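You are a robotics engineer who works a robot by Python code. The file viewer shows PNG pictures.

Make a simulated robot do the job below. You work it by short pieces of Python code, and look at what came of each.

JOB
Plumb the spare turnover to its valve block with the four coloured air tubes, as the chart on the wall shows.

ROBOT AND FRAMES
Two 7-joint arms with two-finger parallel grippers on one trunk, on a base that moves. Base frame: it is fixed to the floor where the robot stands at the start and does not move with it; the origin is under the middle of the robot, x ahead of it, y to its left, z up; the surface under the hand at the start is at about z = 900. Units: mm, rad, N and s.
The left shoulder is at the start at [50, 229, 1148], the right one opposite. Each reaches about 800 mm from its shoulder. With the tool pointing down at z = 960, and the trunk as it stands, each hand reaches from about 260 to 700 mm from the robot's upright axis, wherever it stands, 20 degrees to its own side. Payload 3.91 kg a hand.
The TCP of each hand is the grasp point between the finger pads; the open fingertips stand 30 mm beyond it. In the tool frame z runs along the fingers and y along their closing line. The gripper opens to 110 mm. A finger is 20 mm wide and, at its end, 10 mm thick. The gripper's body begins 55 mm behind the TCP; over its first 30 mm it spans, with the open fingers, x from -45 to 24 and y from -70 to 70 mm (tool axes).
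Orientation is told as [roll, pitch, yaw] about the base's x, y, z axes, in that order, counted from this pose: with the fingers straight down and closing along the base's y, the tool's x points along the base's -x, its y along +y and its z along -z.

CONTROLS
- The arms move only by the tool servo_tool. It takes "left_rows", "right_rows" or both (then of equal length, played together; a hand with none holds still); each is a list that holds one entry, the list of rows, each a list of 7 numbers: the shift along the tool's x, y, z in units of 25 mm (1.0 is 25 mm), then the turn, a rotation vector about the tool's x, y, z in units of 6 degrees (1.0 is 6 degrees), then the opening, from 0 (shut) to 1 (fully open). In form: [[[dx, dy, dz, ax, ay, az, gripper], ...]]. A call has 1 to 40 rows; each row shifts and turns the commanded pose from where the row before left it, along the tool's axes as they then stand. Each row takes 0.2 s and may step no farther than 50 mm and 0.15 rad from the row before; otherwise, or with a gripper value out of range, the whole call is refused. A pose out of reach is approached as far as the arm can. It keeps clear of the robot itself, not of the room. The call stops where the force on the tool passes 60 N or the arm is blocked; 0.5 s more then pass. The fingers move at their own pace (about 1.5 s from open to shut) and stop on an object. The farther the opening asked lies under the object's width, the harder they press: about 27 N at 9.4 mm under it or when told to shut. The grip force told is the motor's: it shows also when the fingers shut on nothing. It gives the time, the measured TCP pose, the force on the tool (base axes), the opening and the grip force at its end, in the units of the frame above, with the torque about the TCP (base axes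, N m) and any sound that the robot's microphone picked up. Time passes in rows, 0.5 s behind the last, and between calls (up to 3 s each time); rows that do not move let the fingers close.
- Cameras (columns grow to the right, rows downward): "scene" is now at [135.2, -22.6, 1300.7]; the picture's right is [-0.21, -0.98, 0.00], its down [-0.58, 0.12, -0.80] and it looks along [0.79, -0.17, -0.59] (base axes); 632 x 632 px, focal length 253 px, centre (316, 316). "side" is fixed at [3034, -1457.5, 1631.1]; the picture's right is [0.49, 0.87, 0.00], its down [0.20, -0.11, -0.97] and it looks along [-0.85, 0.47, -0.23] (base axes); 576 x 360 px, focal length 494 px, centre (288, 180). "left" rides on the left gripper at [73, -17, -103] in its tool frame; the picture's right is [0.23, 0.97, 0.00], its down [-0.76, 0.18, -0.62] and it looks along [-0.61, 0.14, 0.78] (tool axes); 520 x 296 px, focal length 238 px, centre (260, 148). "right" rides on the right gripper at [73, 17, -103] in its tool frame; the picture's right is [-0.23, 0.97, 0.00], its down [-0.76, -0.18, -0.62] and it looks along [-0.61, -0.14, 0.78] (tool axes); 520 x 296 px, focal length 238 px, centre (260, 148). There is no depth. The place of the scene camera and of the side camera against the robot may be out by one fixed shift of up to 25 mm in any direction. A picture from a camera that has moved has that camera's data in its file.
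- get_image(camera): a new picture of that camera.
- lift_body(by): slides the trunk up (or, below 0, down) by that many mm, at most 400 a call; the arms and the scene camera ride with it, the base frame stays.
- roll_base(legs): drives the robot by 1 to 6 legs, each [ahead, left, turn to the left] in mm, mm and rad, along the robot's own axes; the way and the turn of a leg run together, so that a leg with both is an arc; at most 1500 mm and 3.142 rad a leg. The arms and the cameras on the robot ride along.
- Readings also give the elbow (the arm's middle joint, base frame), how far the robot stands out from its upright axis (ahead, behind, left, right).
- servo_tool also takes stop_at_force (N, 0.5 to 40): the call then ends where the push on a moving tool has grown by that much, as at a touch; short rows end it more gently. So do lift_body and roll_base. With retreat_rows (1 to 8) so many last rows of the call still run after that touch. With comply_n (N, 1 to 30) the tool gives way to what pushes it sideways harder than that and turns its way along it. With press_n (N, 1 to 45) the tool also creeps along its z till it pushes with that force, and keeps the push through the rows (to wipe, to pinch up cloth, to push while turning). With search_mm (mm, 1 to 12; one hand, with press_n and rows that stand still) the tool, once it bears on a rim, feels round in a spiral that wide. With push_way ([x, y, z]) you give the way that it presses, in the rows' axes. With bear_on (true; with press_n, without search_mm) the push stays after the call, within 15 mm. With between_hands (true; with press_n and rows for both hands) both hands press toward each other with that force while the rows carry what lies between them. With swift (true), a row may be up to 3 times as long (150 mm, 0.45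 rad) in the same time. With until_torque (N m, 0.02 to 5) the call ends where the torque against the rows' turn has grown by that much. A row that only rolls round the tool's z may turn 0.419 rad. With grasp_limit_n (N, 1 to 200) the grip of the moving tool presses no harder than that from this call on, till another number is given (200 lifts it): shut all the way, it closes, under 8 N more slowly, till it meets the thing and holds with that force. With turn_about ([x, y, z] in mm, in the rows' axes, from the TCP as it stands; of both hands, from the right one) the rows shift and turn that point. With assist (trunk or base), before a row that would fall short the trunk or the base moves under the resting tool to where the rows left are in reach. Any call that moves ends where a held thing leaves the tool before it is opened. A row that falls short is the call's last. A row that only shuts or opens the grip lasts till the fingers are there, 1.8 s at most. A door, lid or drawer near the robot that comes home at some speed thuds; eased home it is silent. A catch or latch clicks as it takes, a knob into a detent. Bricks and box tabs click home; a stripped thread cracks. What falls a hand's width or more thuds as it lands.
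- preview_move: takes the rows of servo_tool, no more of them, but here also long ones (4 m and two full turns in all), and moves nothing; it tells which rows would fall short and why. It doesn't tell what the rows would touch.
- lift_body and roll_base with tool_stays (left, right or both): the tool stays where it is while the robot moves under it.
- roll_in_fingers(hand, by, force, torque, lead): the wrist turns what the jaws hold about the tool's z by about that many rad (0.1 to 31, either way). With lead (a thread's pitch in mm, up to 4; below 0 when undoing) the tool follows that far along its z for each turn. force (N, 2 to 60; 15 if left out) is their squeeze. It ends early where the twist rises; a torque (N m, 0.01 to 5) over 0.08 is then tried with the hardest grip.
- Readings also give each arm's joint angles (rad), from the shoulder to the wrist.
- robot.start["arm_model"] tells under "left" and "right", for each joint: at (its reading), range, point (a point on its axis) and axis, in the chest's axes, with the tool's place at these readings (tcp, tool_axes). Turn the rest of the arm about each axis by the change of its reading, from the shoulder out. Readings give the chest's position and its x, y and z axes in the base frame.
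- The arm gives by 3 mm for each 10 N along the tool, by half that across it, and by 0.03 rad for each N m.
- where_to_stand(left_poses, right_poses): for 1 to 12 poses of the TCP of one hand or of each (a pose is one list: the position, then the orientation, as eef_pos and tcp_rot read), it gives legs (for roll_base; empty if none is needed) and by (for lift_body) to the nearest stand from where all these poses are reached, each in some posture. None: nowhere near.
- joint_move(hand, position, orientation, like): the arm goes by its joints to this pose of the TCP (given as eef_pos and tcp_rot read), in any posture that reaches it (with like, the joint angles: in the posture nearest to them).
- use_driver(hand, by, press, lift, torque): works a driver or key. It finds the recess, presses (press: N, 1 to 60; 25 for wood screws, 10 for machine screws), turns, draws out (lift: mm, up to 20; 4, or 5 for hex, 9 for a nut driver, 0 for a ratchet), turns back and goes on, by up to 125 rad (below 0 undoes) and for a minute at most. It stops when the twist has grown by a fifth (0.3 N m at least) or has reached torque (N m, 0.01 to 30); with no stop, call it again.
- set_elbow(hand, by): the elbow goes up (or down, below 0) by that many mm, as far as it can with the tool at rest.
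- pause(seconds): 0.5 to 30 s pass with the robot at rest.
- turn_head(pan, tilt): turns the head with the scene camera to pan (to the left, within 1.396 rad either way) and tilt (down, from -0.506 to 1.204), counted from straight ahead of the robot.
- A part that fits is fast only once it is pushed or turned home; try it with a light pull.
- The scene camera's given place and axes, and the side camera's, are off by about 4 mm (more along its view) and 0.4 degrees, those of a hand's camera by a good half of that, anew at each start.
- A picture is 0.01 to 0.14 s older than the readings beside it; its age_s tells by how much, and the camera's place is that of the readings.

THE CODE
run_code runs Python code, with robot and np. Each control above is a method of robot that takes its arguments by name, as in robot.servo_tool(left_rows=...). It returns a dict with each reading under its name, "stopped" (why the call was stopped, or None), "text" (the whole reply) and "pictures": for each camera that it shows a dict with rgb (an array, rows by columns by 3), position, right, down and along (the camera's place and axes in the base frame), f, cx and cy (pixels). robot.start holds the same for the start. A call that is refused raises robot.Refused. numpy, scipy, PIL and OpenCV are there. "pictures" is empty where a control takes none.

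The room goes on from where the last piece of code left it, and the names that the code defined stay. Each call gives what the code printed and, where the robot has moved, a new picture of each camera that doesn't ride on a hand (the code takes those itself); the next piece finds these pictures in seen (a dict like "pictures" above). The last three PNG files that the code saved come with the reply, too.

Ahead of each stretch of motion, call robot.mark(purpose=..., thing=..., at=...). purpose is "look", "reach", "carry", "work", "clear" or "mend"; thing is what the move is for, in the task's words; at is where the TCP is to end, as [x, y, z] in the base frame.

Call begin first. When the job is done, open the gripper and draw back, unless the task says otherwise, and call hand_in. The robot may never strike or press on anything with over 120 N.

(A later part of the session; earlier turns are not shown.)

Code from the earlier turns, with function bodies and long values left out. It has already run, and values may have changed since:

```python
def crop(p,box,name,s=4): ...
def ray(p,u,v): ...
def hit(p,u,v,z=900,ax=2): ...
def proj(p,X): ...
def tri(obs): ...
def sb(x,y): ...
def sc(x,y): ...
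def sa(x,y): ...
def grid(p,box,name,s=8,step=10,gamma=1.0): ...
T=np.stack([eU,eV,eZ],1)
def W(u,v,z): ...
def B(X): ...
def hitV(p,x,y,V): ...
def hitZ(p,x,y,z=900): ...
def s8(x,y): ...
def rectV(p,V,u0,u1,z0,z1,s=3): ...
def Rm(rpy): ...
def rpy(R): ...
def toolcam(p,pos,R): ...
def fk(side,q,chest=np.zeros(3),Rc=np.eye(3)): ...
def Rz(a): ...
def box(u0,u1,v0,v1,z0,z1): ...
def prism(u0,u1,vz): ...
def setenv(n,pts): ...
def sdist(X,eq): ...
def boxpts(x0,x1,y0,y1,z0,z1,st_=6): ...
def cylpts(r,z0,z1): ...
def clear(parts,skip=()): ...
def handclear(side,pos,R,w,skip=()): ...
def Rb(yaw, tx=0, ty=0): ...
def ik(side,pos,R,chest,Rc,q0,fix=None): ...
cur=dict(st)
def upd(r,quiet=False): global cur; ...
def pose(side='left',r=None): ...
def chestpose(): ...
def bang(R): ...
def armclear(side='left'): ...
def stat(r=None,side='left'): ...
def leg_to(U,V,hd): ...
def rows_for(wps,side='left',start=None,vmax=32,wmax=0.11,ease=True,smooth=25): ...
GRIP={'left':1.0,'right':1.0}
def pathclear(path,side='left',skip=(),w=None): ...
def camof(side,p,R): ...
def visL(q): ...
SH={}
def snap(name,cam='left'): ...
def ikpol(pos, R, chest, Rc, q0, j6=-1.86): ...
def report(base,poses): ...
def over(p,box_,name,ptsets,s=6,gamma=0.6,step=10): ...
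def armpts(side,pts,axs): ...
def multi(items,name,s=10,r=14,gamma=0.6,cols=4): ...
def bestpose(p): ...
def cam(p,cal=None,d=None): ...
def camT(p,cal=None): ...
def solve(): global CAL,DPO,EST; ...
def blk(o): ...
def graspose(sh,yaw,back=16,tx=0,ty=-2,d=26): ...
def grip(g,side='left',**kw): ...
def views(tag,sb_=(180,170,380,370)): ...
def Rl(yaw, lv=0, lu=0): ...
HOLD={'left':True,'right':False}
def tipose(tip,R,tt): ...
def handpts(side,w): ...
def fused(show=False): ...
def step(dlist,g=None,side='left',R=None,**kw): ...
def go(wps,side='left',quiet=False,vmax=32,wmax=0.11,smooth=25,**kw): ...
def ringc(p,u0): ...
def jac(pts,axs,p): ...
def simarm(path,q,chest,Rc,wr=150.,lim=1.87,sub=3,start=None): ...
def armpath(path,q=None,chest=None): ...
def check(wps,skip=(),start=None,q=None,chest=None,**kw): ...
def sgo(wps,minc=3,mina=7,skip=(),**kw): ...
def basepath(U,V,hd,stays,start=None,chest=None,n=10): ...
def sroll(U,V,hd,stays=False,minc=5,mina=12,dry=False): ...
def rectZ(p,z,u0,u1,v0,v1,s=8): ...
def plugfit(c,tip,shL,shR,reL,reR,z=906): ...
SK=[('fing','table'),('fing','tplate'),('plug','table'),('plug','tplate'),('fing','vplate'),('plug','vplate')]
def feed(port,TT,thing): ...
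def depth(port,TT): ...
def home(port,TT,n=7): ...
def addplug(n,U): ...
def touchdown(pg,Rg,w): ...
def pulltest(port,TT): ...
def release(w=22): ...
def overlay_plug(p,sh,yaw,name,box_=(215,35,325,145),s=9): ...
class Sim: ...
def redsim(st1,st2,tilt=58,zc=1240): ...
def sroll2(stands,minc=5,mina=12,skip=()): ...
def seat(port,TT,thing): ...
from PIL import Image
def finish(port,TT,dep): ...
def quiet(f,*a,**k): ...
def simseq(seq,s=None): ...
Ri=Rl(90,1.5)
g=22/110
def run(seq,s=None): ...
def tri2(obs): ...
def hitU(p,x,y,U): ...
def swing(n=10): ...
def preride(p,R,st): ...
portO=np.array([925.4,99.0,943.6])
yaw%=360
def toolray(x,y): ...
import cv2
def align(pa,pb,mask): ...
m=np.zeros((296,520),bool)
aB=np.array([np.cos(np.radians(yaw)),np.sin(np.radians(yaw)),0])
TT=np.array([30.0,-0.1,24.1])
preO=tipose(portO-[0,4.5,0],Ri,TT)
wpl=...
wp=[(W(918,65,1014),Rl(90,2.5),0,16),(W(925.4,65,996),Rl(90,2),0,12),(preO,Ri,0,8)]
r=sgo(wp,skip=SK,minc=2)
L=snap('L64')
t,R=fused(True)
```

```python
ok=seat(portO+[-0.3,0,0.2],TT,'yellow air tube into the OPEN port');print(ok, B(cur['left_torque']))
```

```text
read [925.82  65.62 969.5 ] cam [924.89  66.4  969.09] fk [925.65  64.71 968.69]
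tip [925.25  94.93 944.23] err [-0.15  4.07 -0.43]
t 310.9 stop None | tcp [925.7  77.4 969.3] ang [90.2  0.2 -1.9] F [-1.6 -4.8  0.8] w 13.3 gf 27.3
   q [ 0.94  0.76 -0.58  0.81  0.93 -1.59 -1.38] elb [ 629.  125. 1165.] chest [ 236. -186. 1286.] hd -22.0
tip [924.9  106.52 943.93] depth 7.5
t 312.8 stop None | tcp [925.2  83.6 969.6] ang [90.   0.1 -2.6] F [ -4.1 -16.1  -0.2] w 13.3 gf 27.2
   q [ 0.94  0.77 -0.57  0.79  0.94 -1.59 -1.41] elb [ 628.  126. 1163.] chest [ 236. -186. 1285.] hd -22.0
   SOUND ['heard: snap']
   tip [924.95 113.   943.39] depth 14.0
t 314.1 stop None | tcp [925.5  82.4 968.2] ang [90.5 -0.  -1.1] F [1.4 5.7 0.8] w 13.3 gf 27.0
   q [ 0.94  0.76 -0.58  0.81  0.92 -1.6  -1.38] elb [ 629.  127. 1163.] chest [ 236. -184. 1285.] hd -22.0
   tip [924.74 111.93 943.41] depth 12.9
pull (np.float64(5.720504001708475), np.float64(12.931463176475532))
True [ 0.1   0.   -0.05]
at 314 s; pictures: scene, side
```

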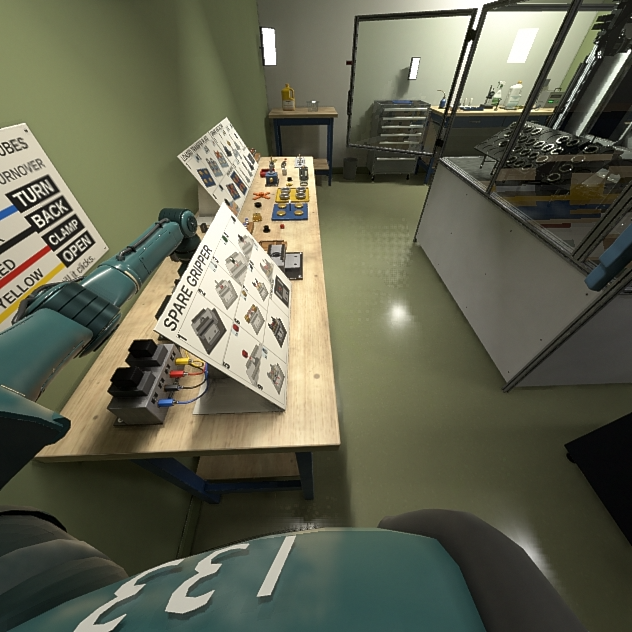

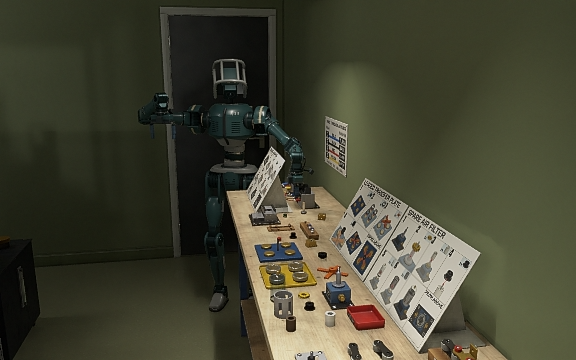

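```python
HOLD['left']=False;addplug('pOPEN',925.0)
s=Sim();s.g=g
out=[(W(925,83,1015),Rl(90,1),g,20),(W(915,92,1100),Rl(90,0,-5),0.5,28),(W(885,105,1205),Rl(92,0,-20),1.0,28)]
o,s=simseq([('mv',out)],s);print(o)
HOLD['left']=True
assert o[0][0][0]>1 and o[0][1][0]>12 and o[0][2]<1
robot.mark(purpose='clear',thing='yellow air tube',at=list(map(float,out[-1][0])))
release()
r=sgo(out,minc=0.5,mina=12)
L=snap('L65');grid(L,(0,0,520,296),'a.png',2,step=20)
S=snap('S65','scene');grid(S,(90,300,250,440),'b.png',6,gamma=0.8)
D=snap('D65','side');grid(D,(270,160,330,220),'c.png',15,step=5,gamma=0.7)
```

```text
[((3.5, ('fing', 'pOPEN')), (25.7, ('wrist', 'sign')), np.float64(0.0), 'q4min', np.float64(0.82), 'q7', np.float64(-1.37), np.float64(-1.06), 'q6', np.float64(-1.8))]
t 314.8 stop None | tcp [925.5  82.5 968.3] ang [90.4  0.  -1.3] F [-0.1  2.5  0. ] w 13.3 gf 26.6
   q [ 0.94  0.77 -0.58  0.81  0.92 -1.59 -1.38] elb [ 626.  126. 1161.] chest [ 236. -185. 1285.] hd -22.0
t 315.5 stop None | tcp [925.2  81.9 967.6] ang [90.2  0.1 -1.8] F [-0.7  0.8 -0.3] w 22.2 gf 0.1
   q [ 0.94  0.76 -0.57  0.8   0.93 -1.59 -1.38] elb [ 628.  124. 1160.] chest [ 237. -185. 1287.] hd -22.0
rows 11 hand [(3.8, ('fing', 'pOPEN'), 0), (6.3, ('fing', 'tu2'), 2), (8.1, ('fing', 'pCLAMP'), 0)] 
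     arm [(26.6, ('wrist', 'sign'), 1), (36.2, ('fore', 'sign'), 1), (36.9, ('upper', 'sign'), 0)] err 0.0 q [ 1.04  1.17 -0.51  1.51  1.12 -1.8  -1.06] elb [ 587.  224. 1235.]
t 318.3 stop None | tcp [ 883.9  102.5 1205. ] ang [ 92.  -20.2  -0.2] F [ 0.8 -0.5  0.6] w 110.1 gf 0.0
   q [ 0.98  1.11 -0.4   1.52  1.04 -1.86 -1.08] elb [ 593.  214. 1220.] chest [ 237. -185. 1286.] hd -22.0
at 318 s; pictures: scene, side, a.png, b.png, c.png
```

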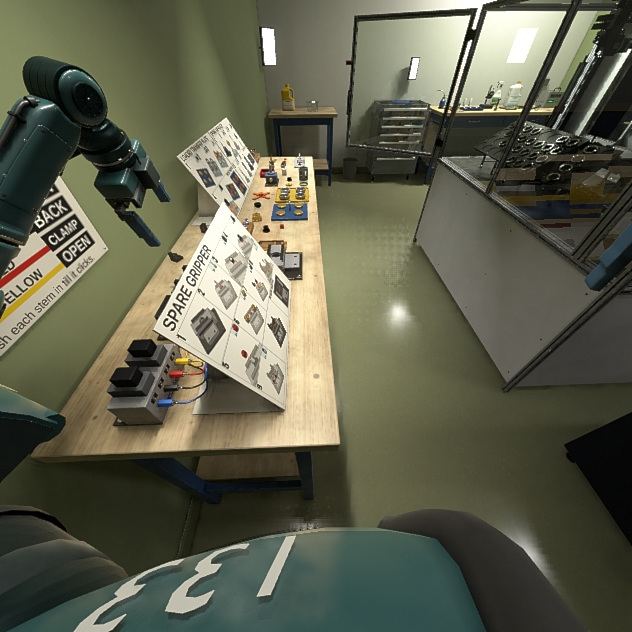

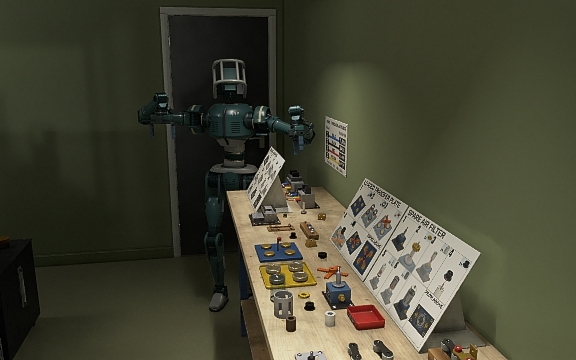

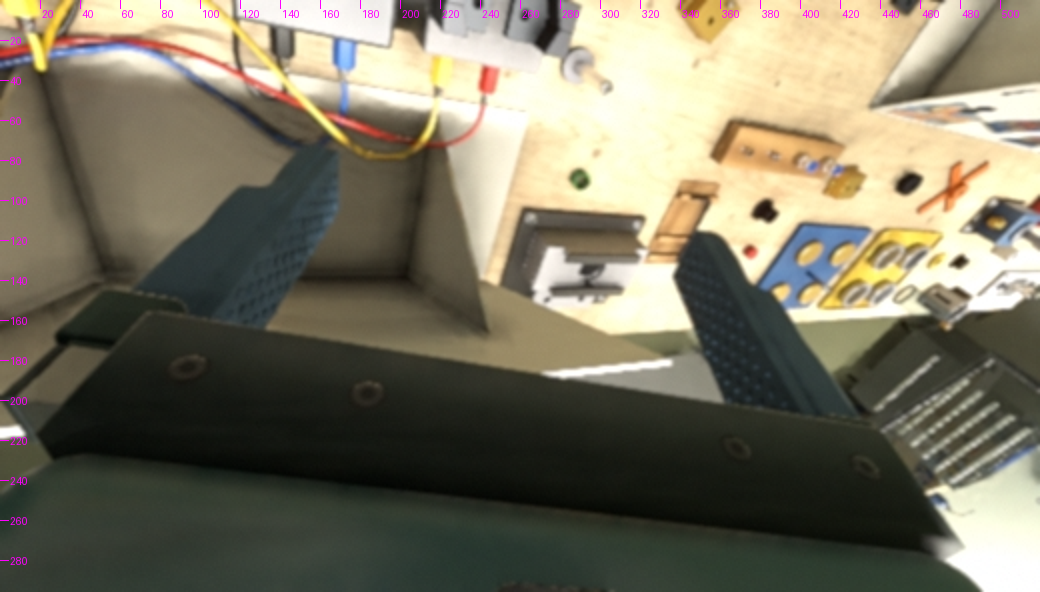

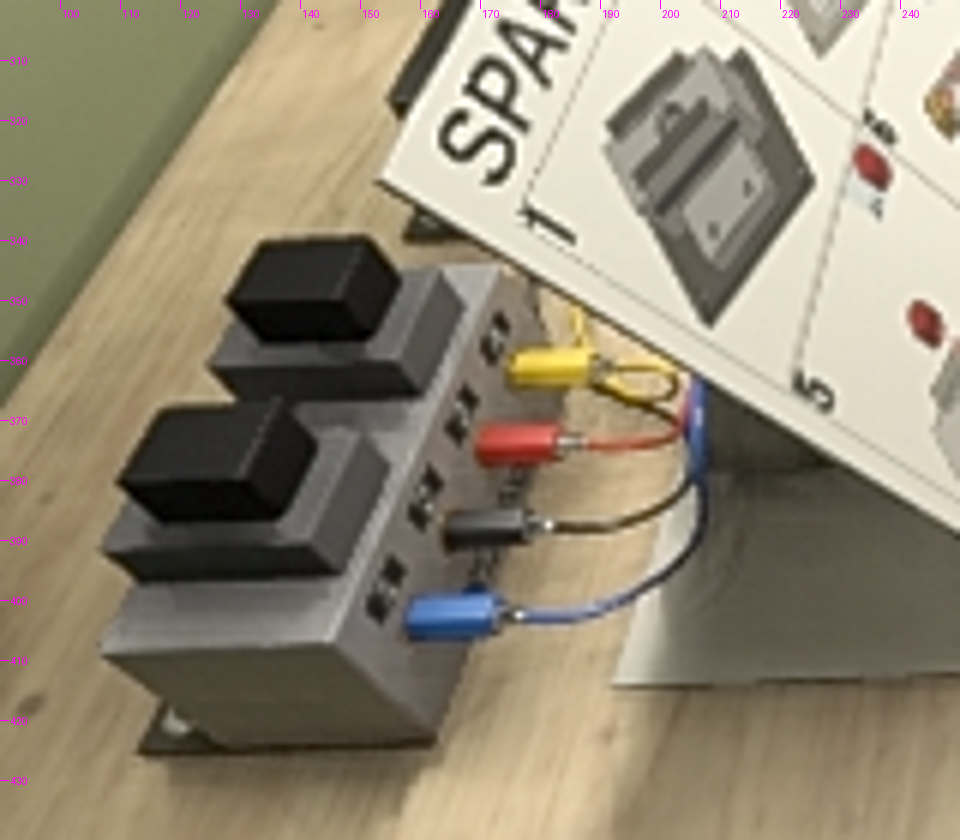

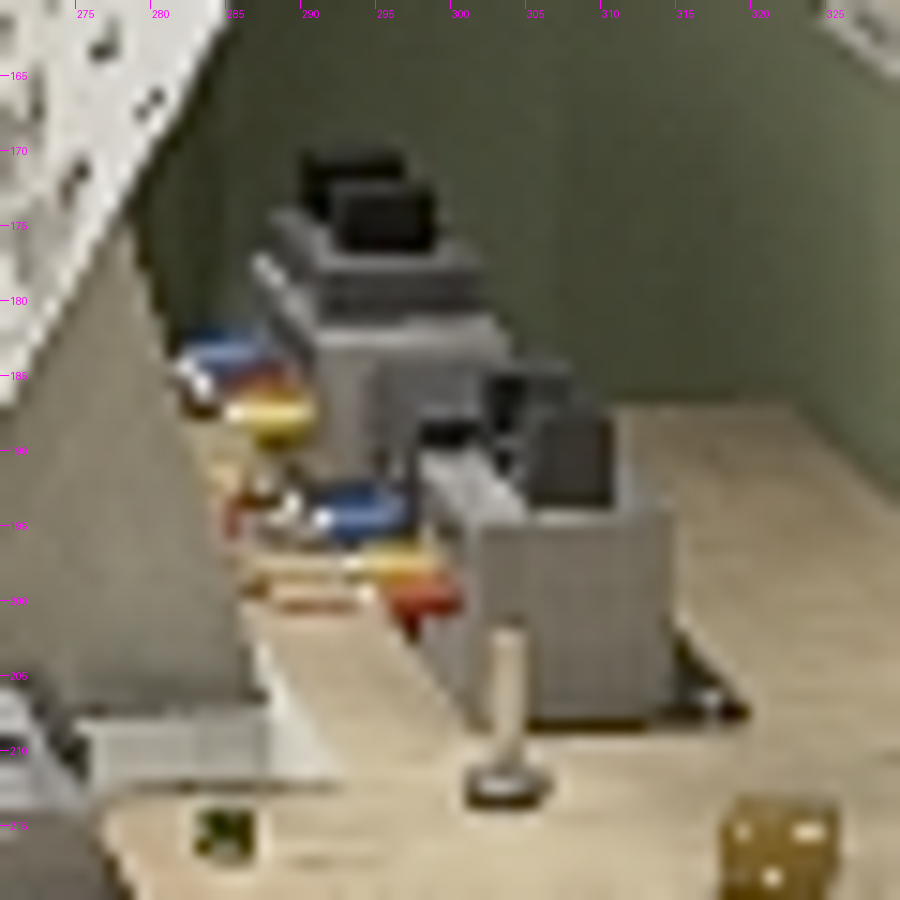

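```python
from PIL import ImageDraw
def facing(p,X):
    Y=W(*X)-np.array(p['position']);z=Y@p['along'];u=p['cx']+p['f']*(Y@p['right'])/z;v=p['cy']+p['f']*(Y@p['down'])/z
    h,w=p['rgb'].shape[:2];d=B(-Y)
    return (z>0 and 5<u<w-5 and 5<v<h-5),-d[1]/np.linalg.norm(d)*p['f']/np.linalg.norm(d)
def rect(p,U0,U1,z0,z1,V,s=5):
    us,zs=np.meshgrid(np.arange(U0,U1,1/s),np.arange(z1,z0,-1/s));P=np.stack([us,np.full_like(us,V),zs],-1)@T.T-np.array(p['position'])
    z=P@p['along'];u=p['cx']+p['f']*(P@p['right'])/z-0.5;v=p['cy']+p['f']*(P@p['down'])/z-0.5
    a=cv2.remap(p['rgb'],u.astype(np.float32),v.astype(np.float32),cv2.INTER_CUBIC);return (255*(a/255.)**0.6).astype(np.uint8)
rows_=[]
for X,(U0,U1) in [((842,99,965),(790,1000)),((943,99,965),(790,1000)),((657,99,965),(560,770))]:
    c=sorted([(facing(p,X)[1],k) for k,p in SH.items() if k[0]=='L' and facing(p,X)[0]],reverse=True)[:2];print(c)
    rows_.append(np.hstack([rect(cam(SH[k]),U0,U1,915,995,99,3.5) for _,k in c]+[np.zeros((280,735,3),np.uint8)]*(2-len(c))))
Image.fromarray(np.vstack(rows_)).save('a.png')
Image.fromarray(rect(SH['S52'],530,990,1045,1350,324,2)).save('b.png')
a0=robot.start['pictures']['side']['rgb'][140:360,215:500];a1=D['rgb'][140:360,215:500]
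Image.fromarray(np.hstack([a0,a1])).resize((1710,660),Image.LANCZOS).save('c.png')
```

```text
[(np.float64(0.9279329222414419), 'L11'), (np.float64(0.7295385710120951), 'L12')]
[(np.float64(0.7827650131099729), 'L12'), (np.float64(0.5878194884367087), 'L11')]
[(np.float64(0.5485186315371037), 'L8'), (np.float64(0.4692146003500759), 'L1')]
at 318 s; pictures: a.png, b.png, c.png
```

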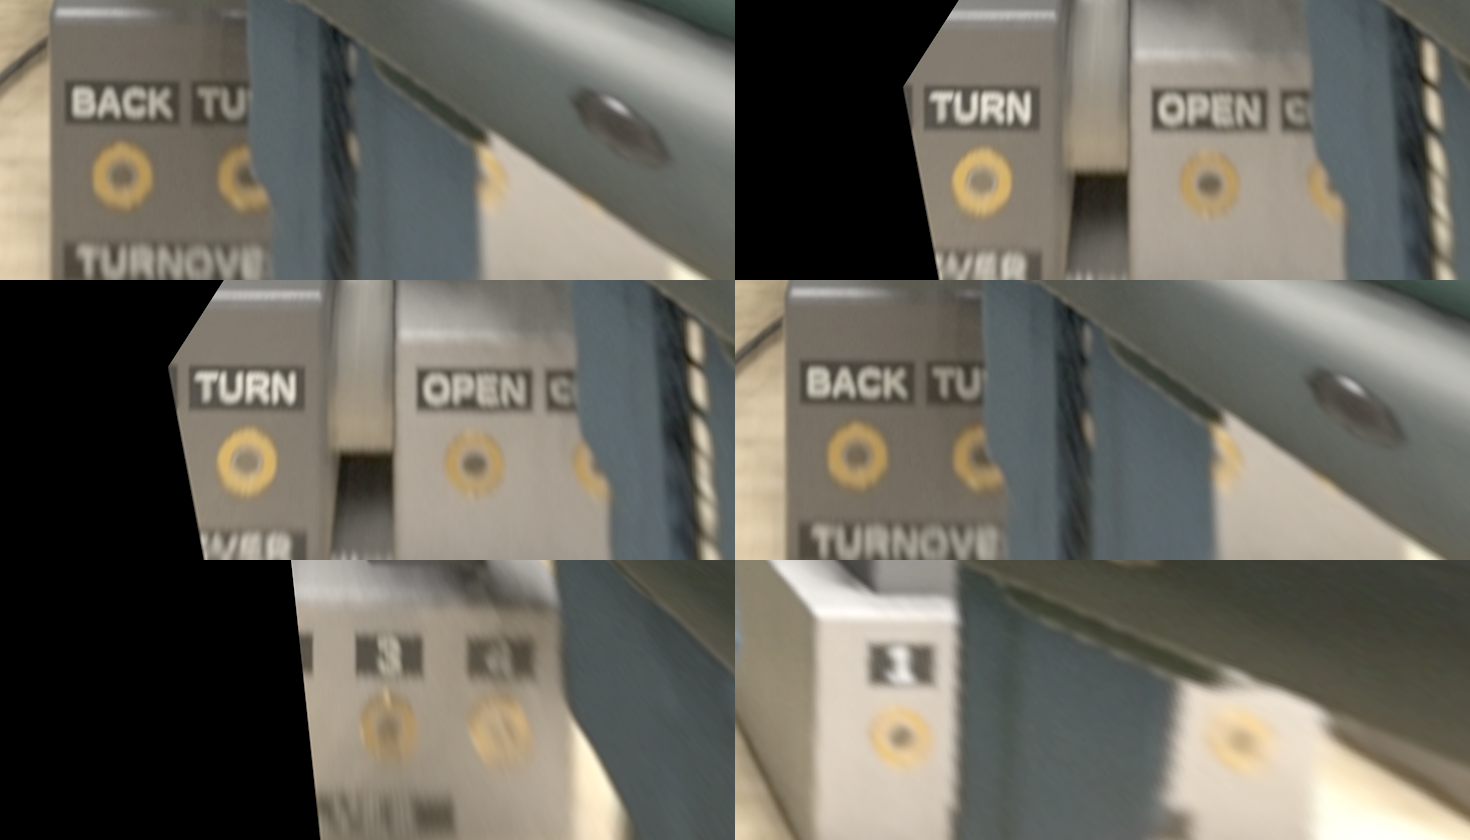

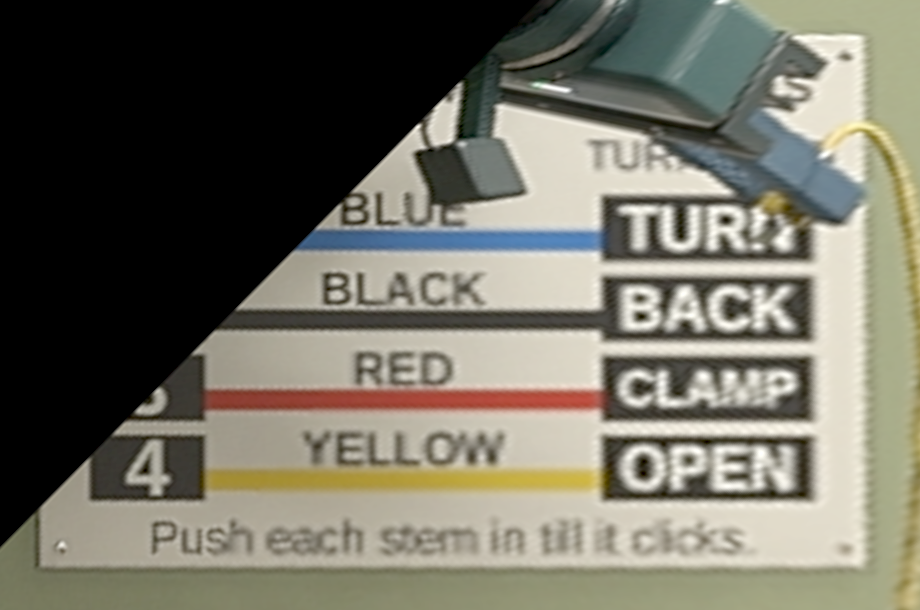

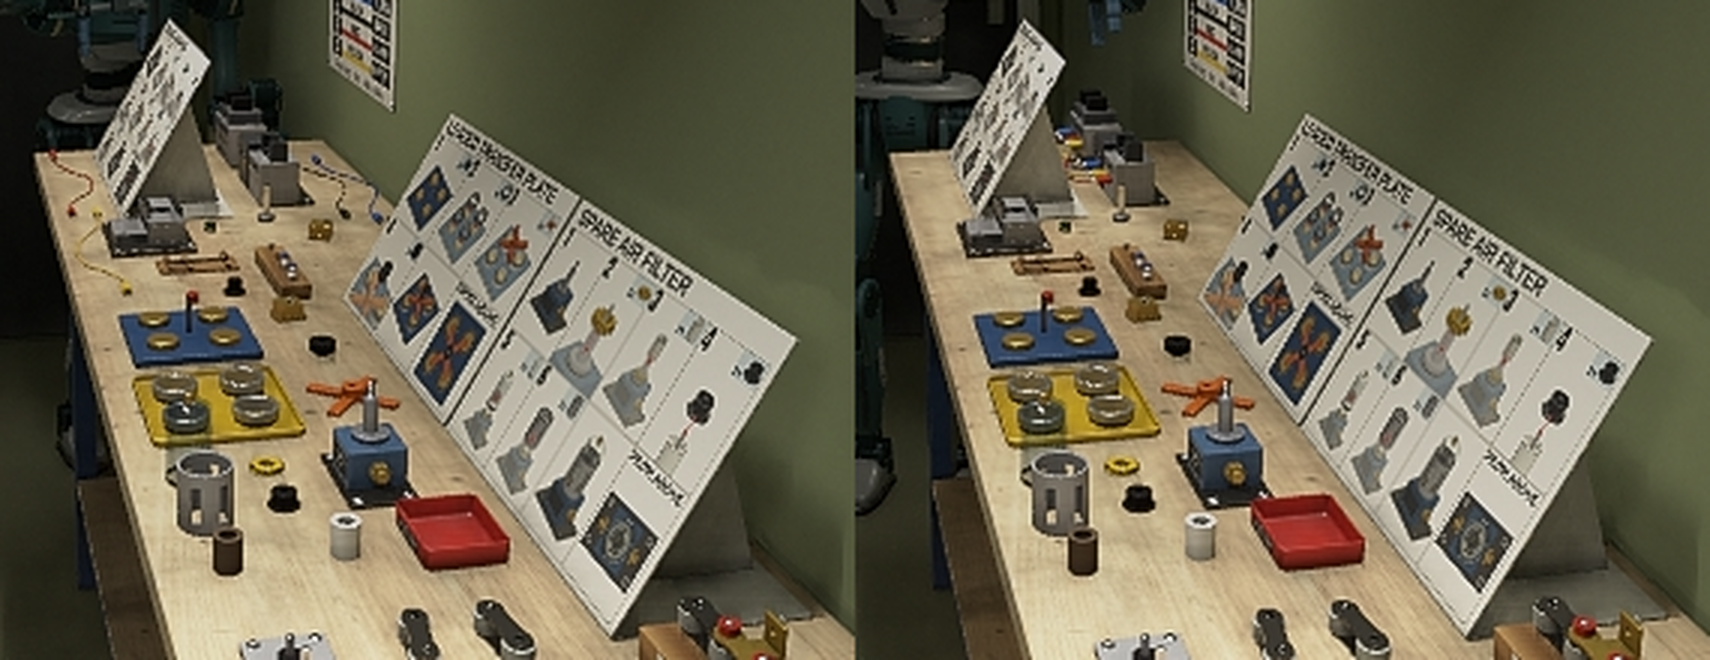

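Request:
hand_in()

```text
Handed in.
```

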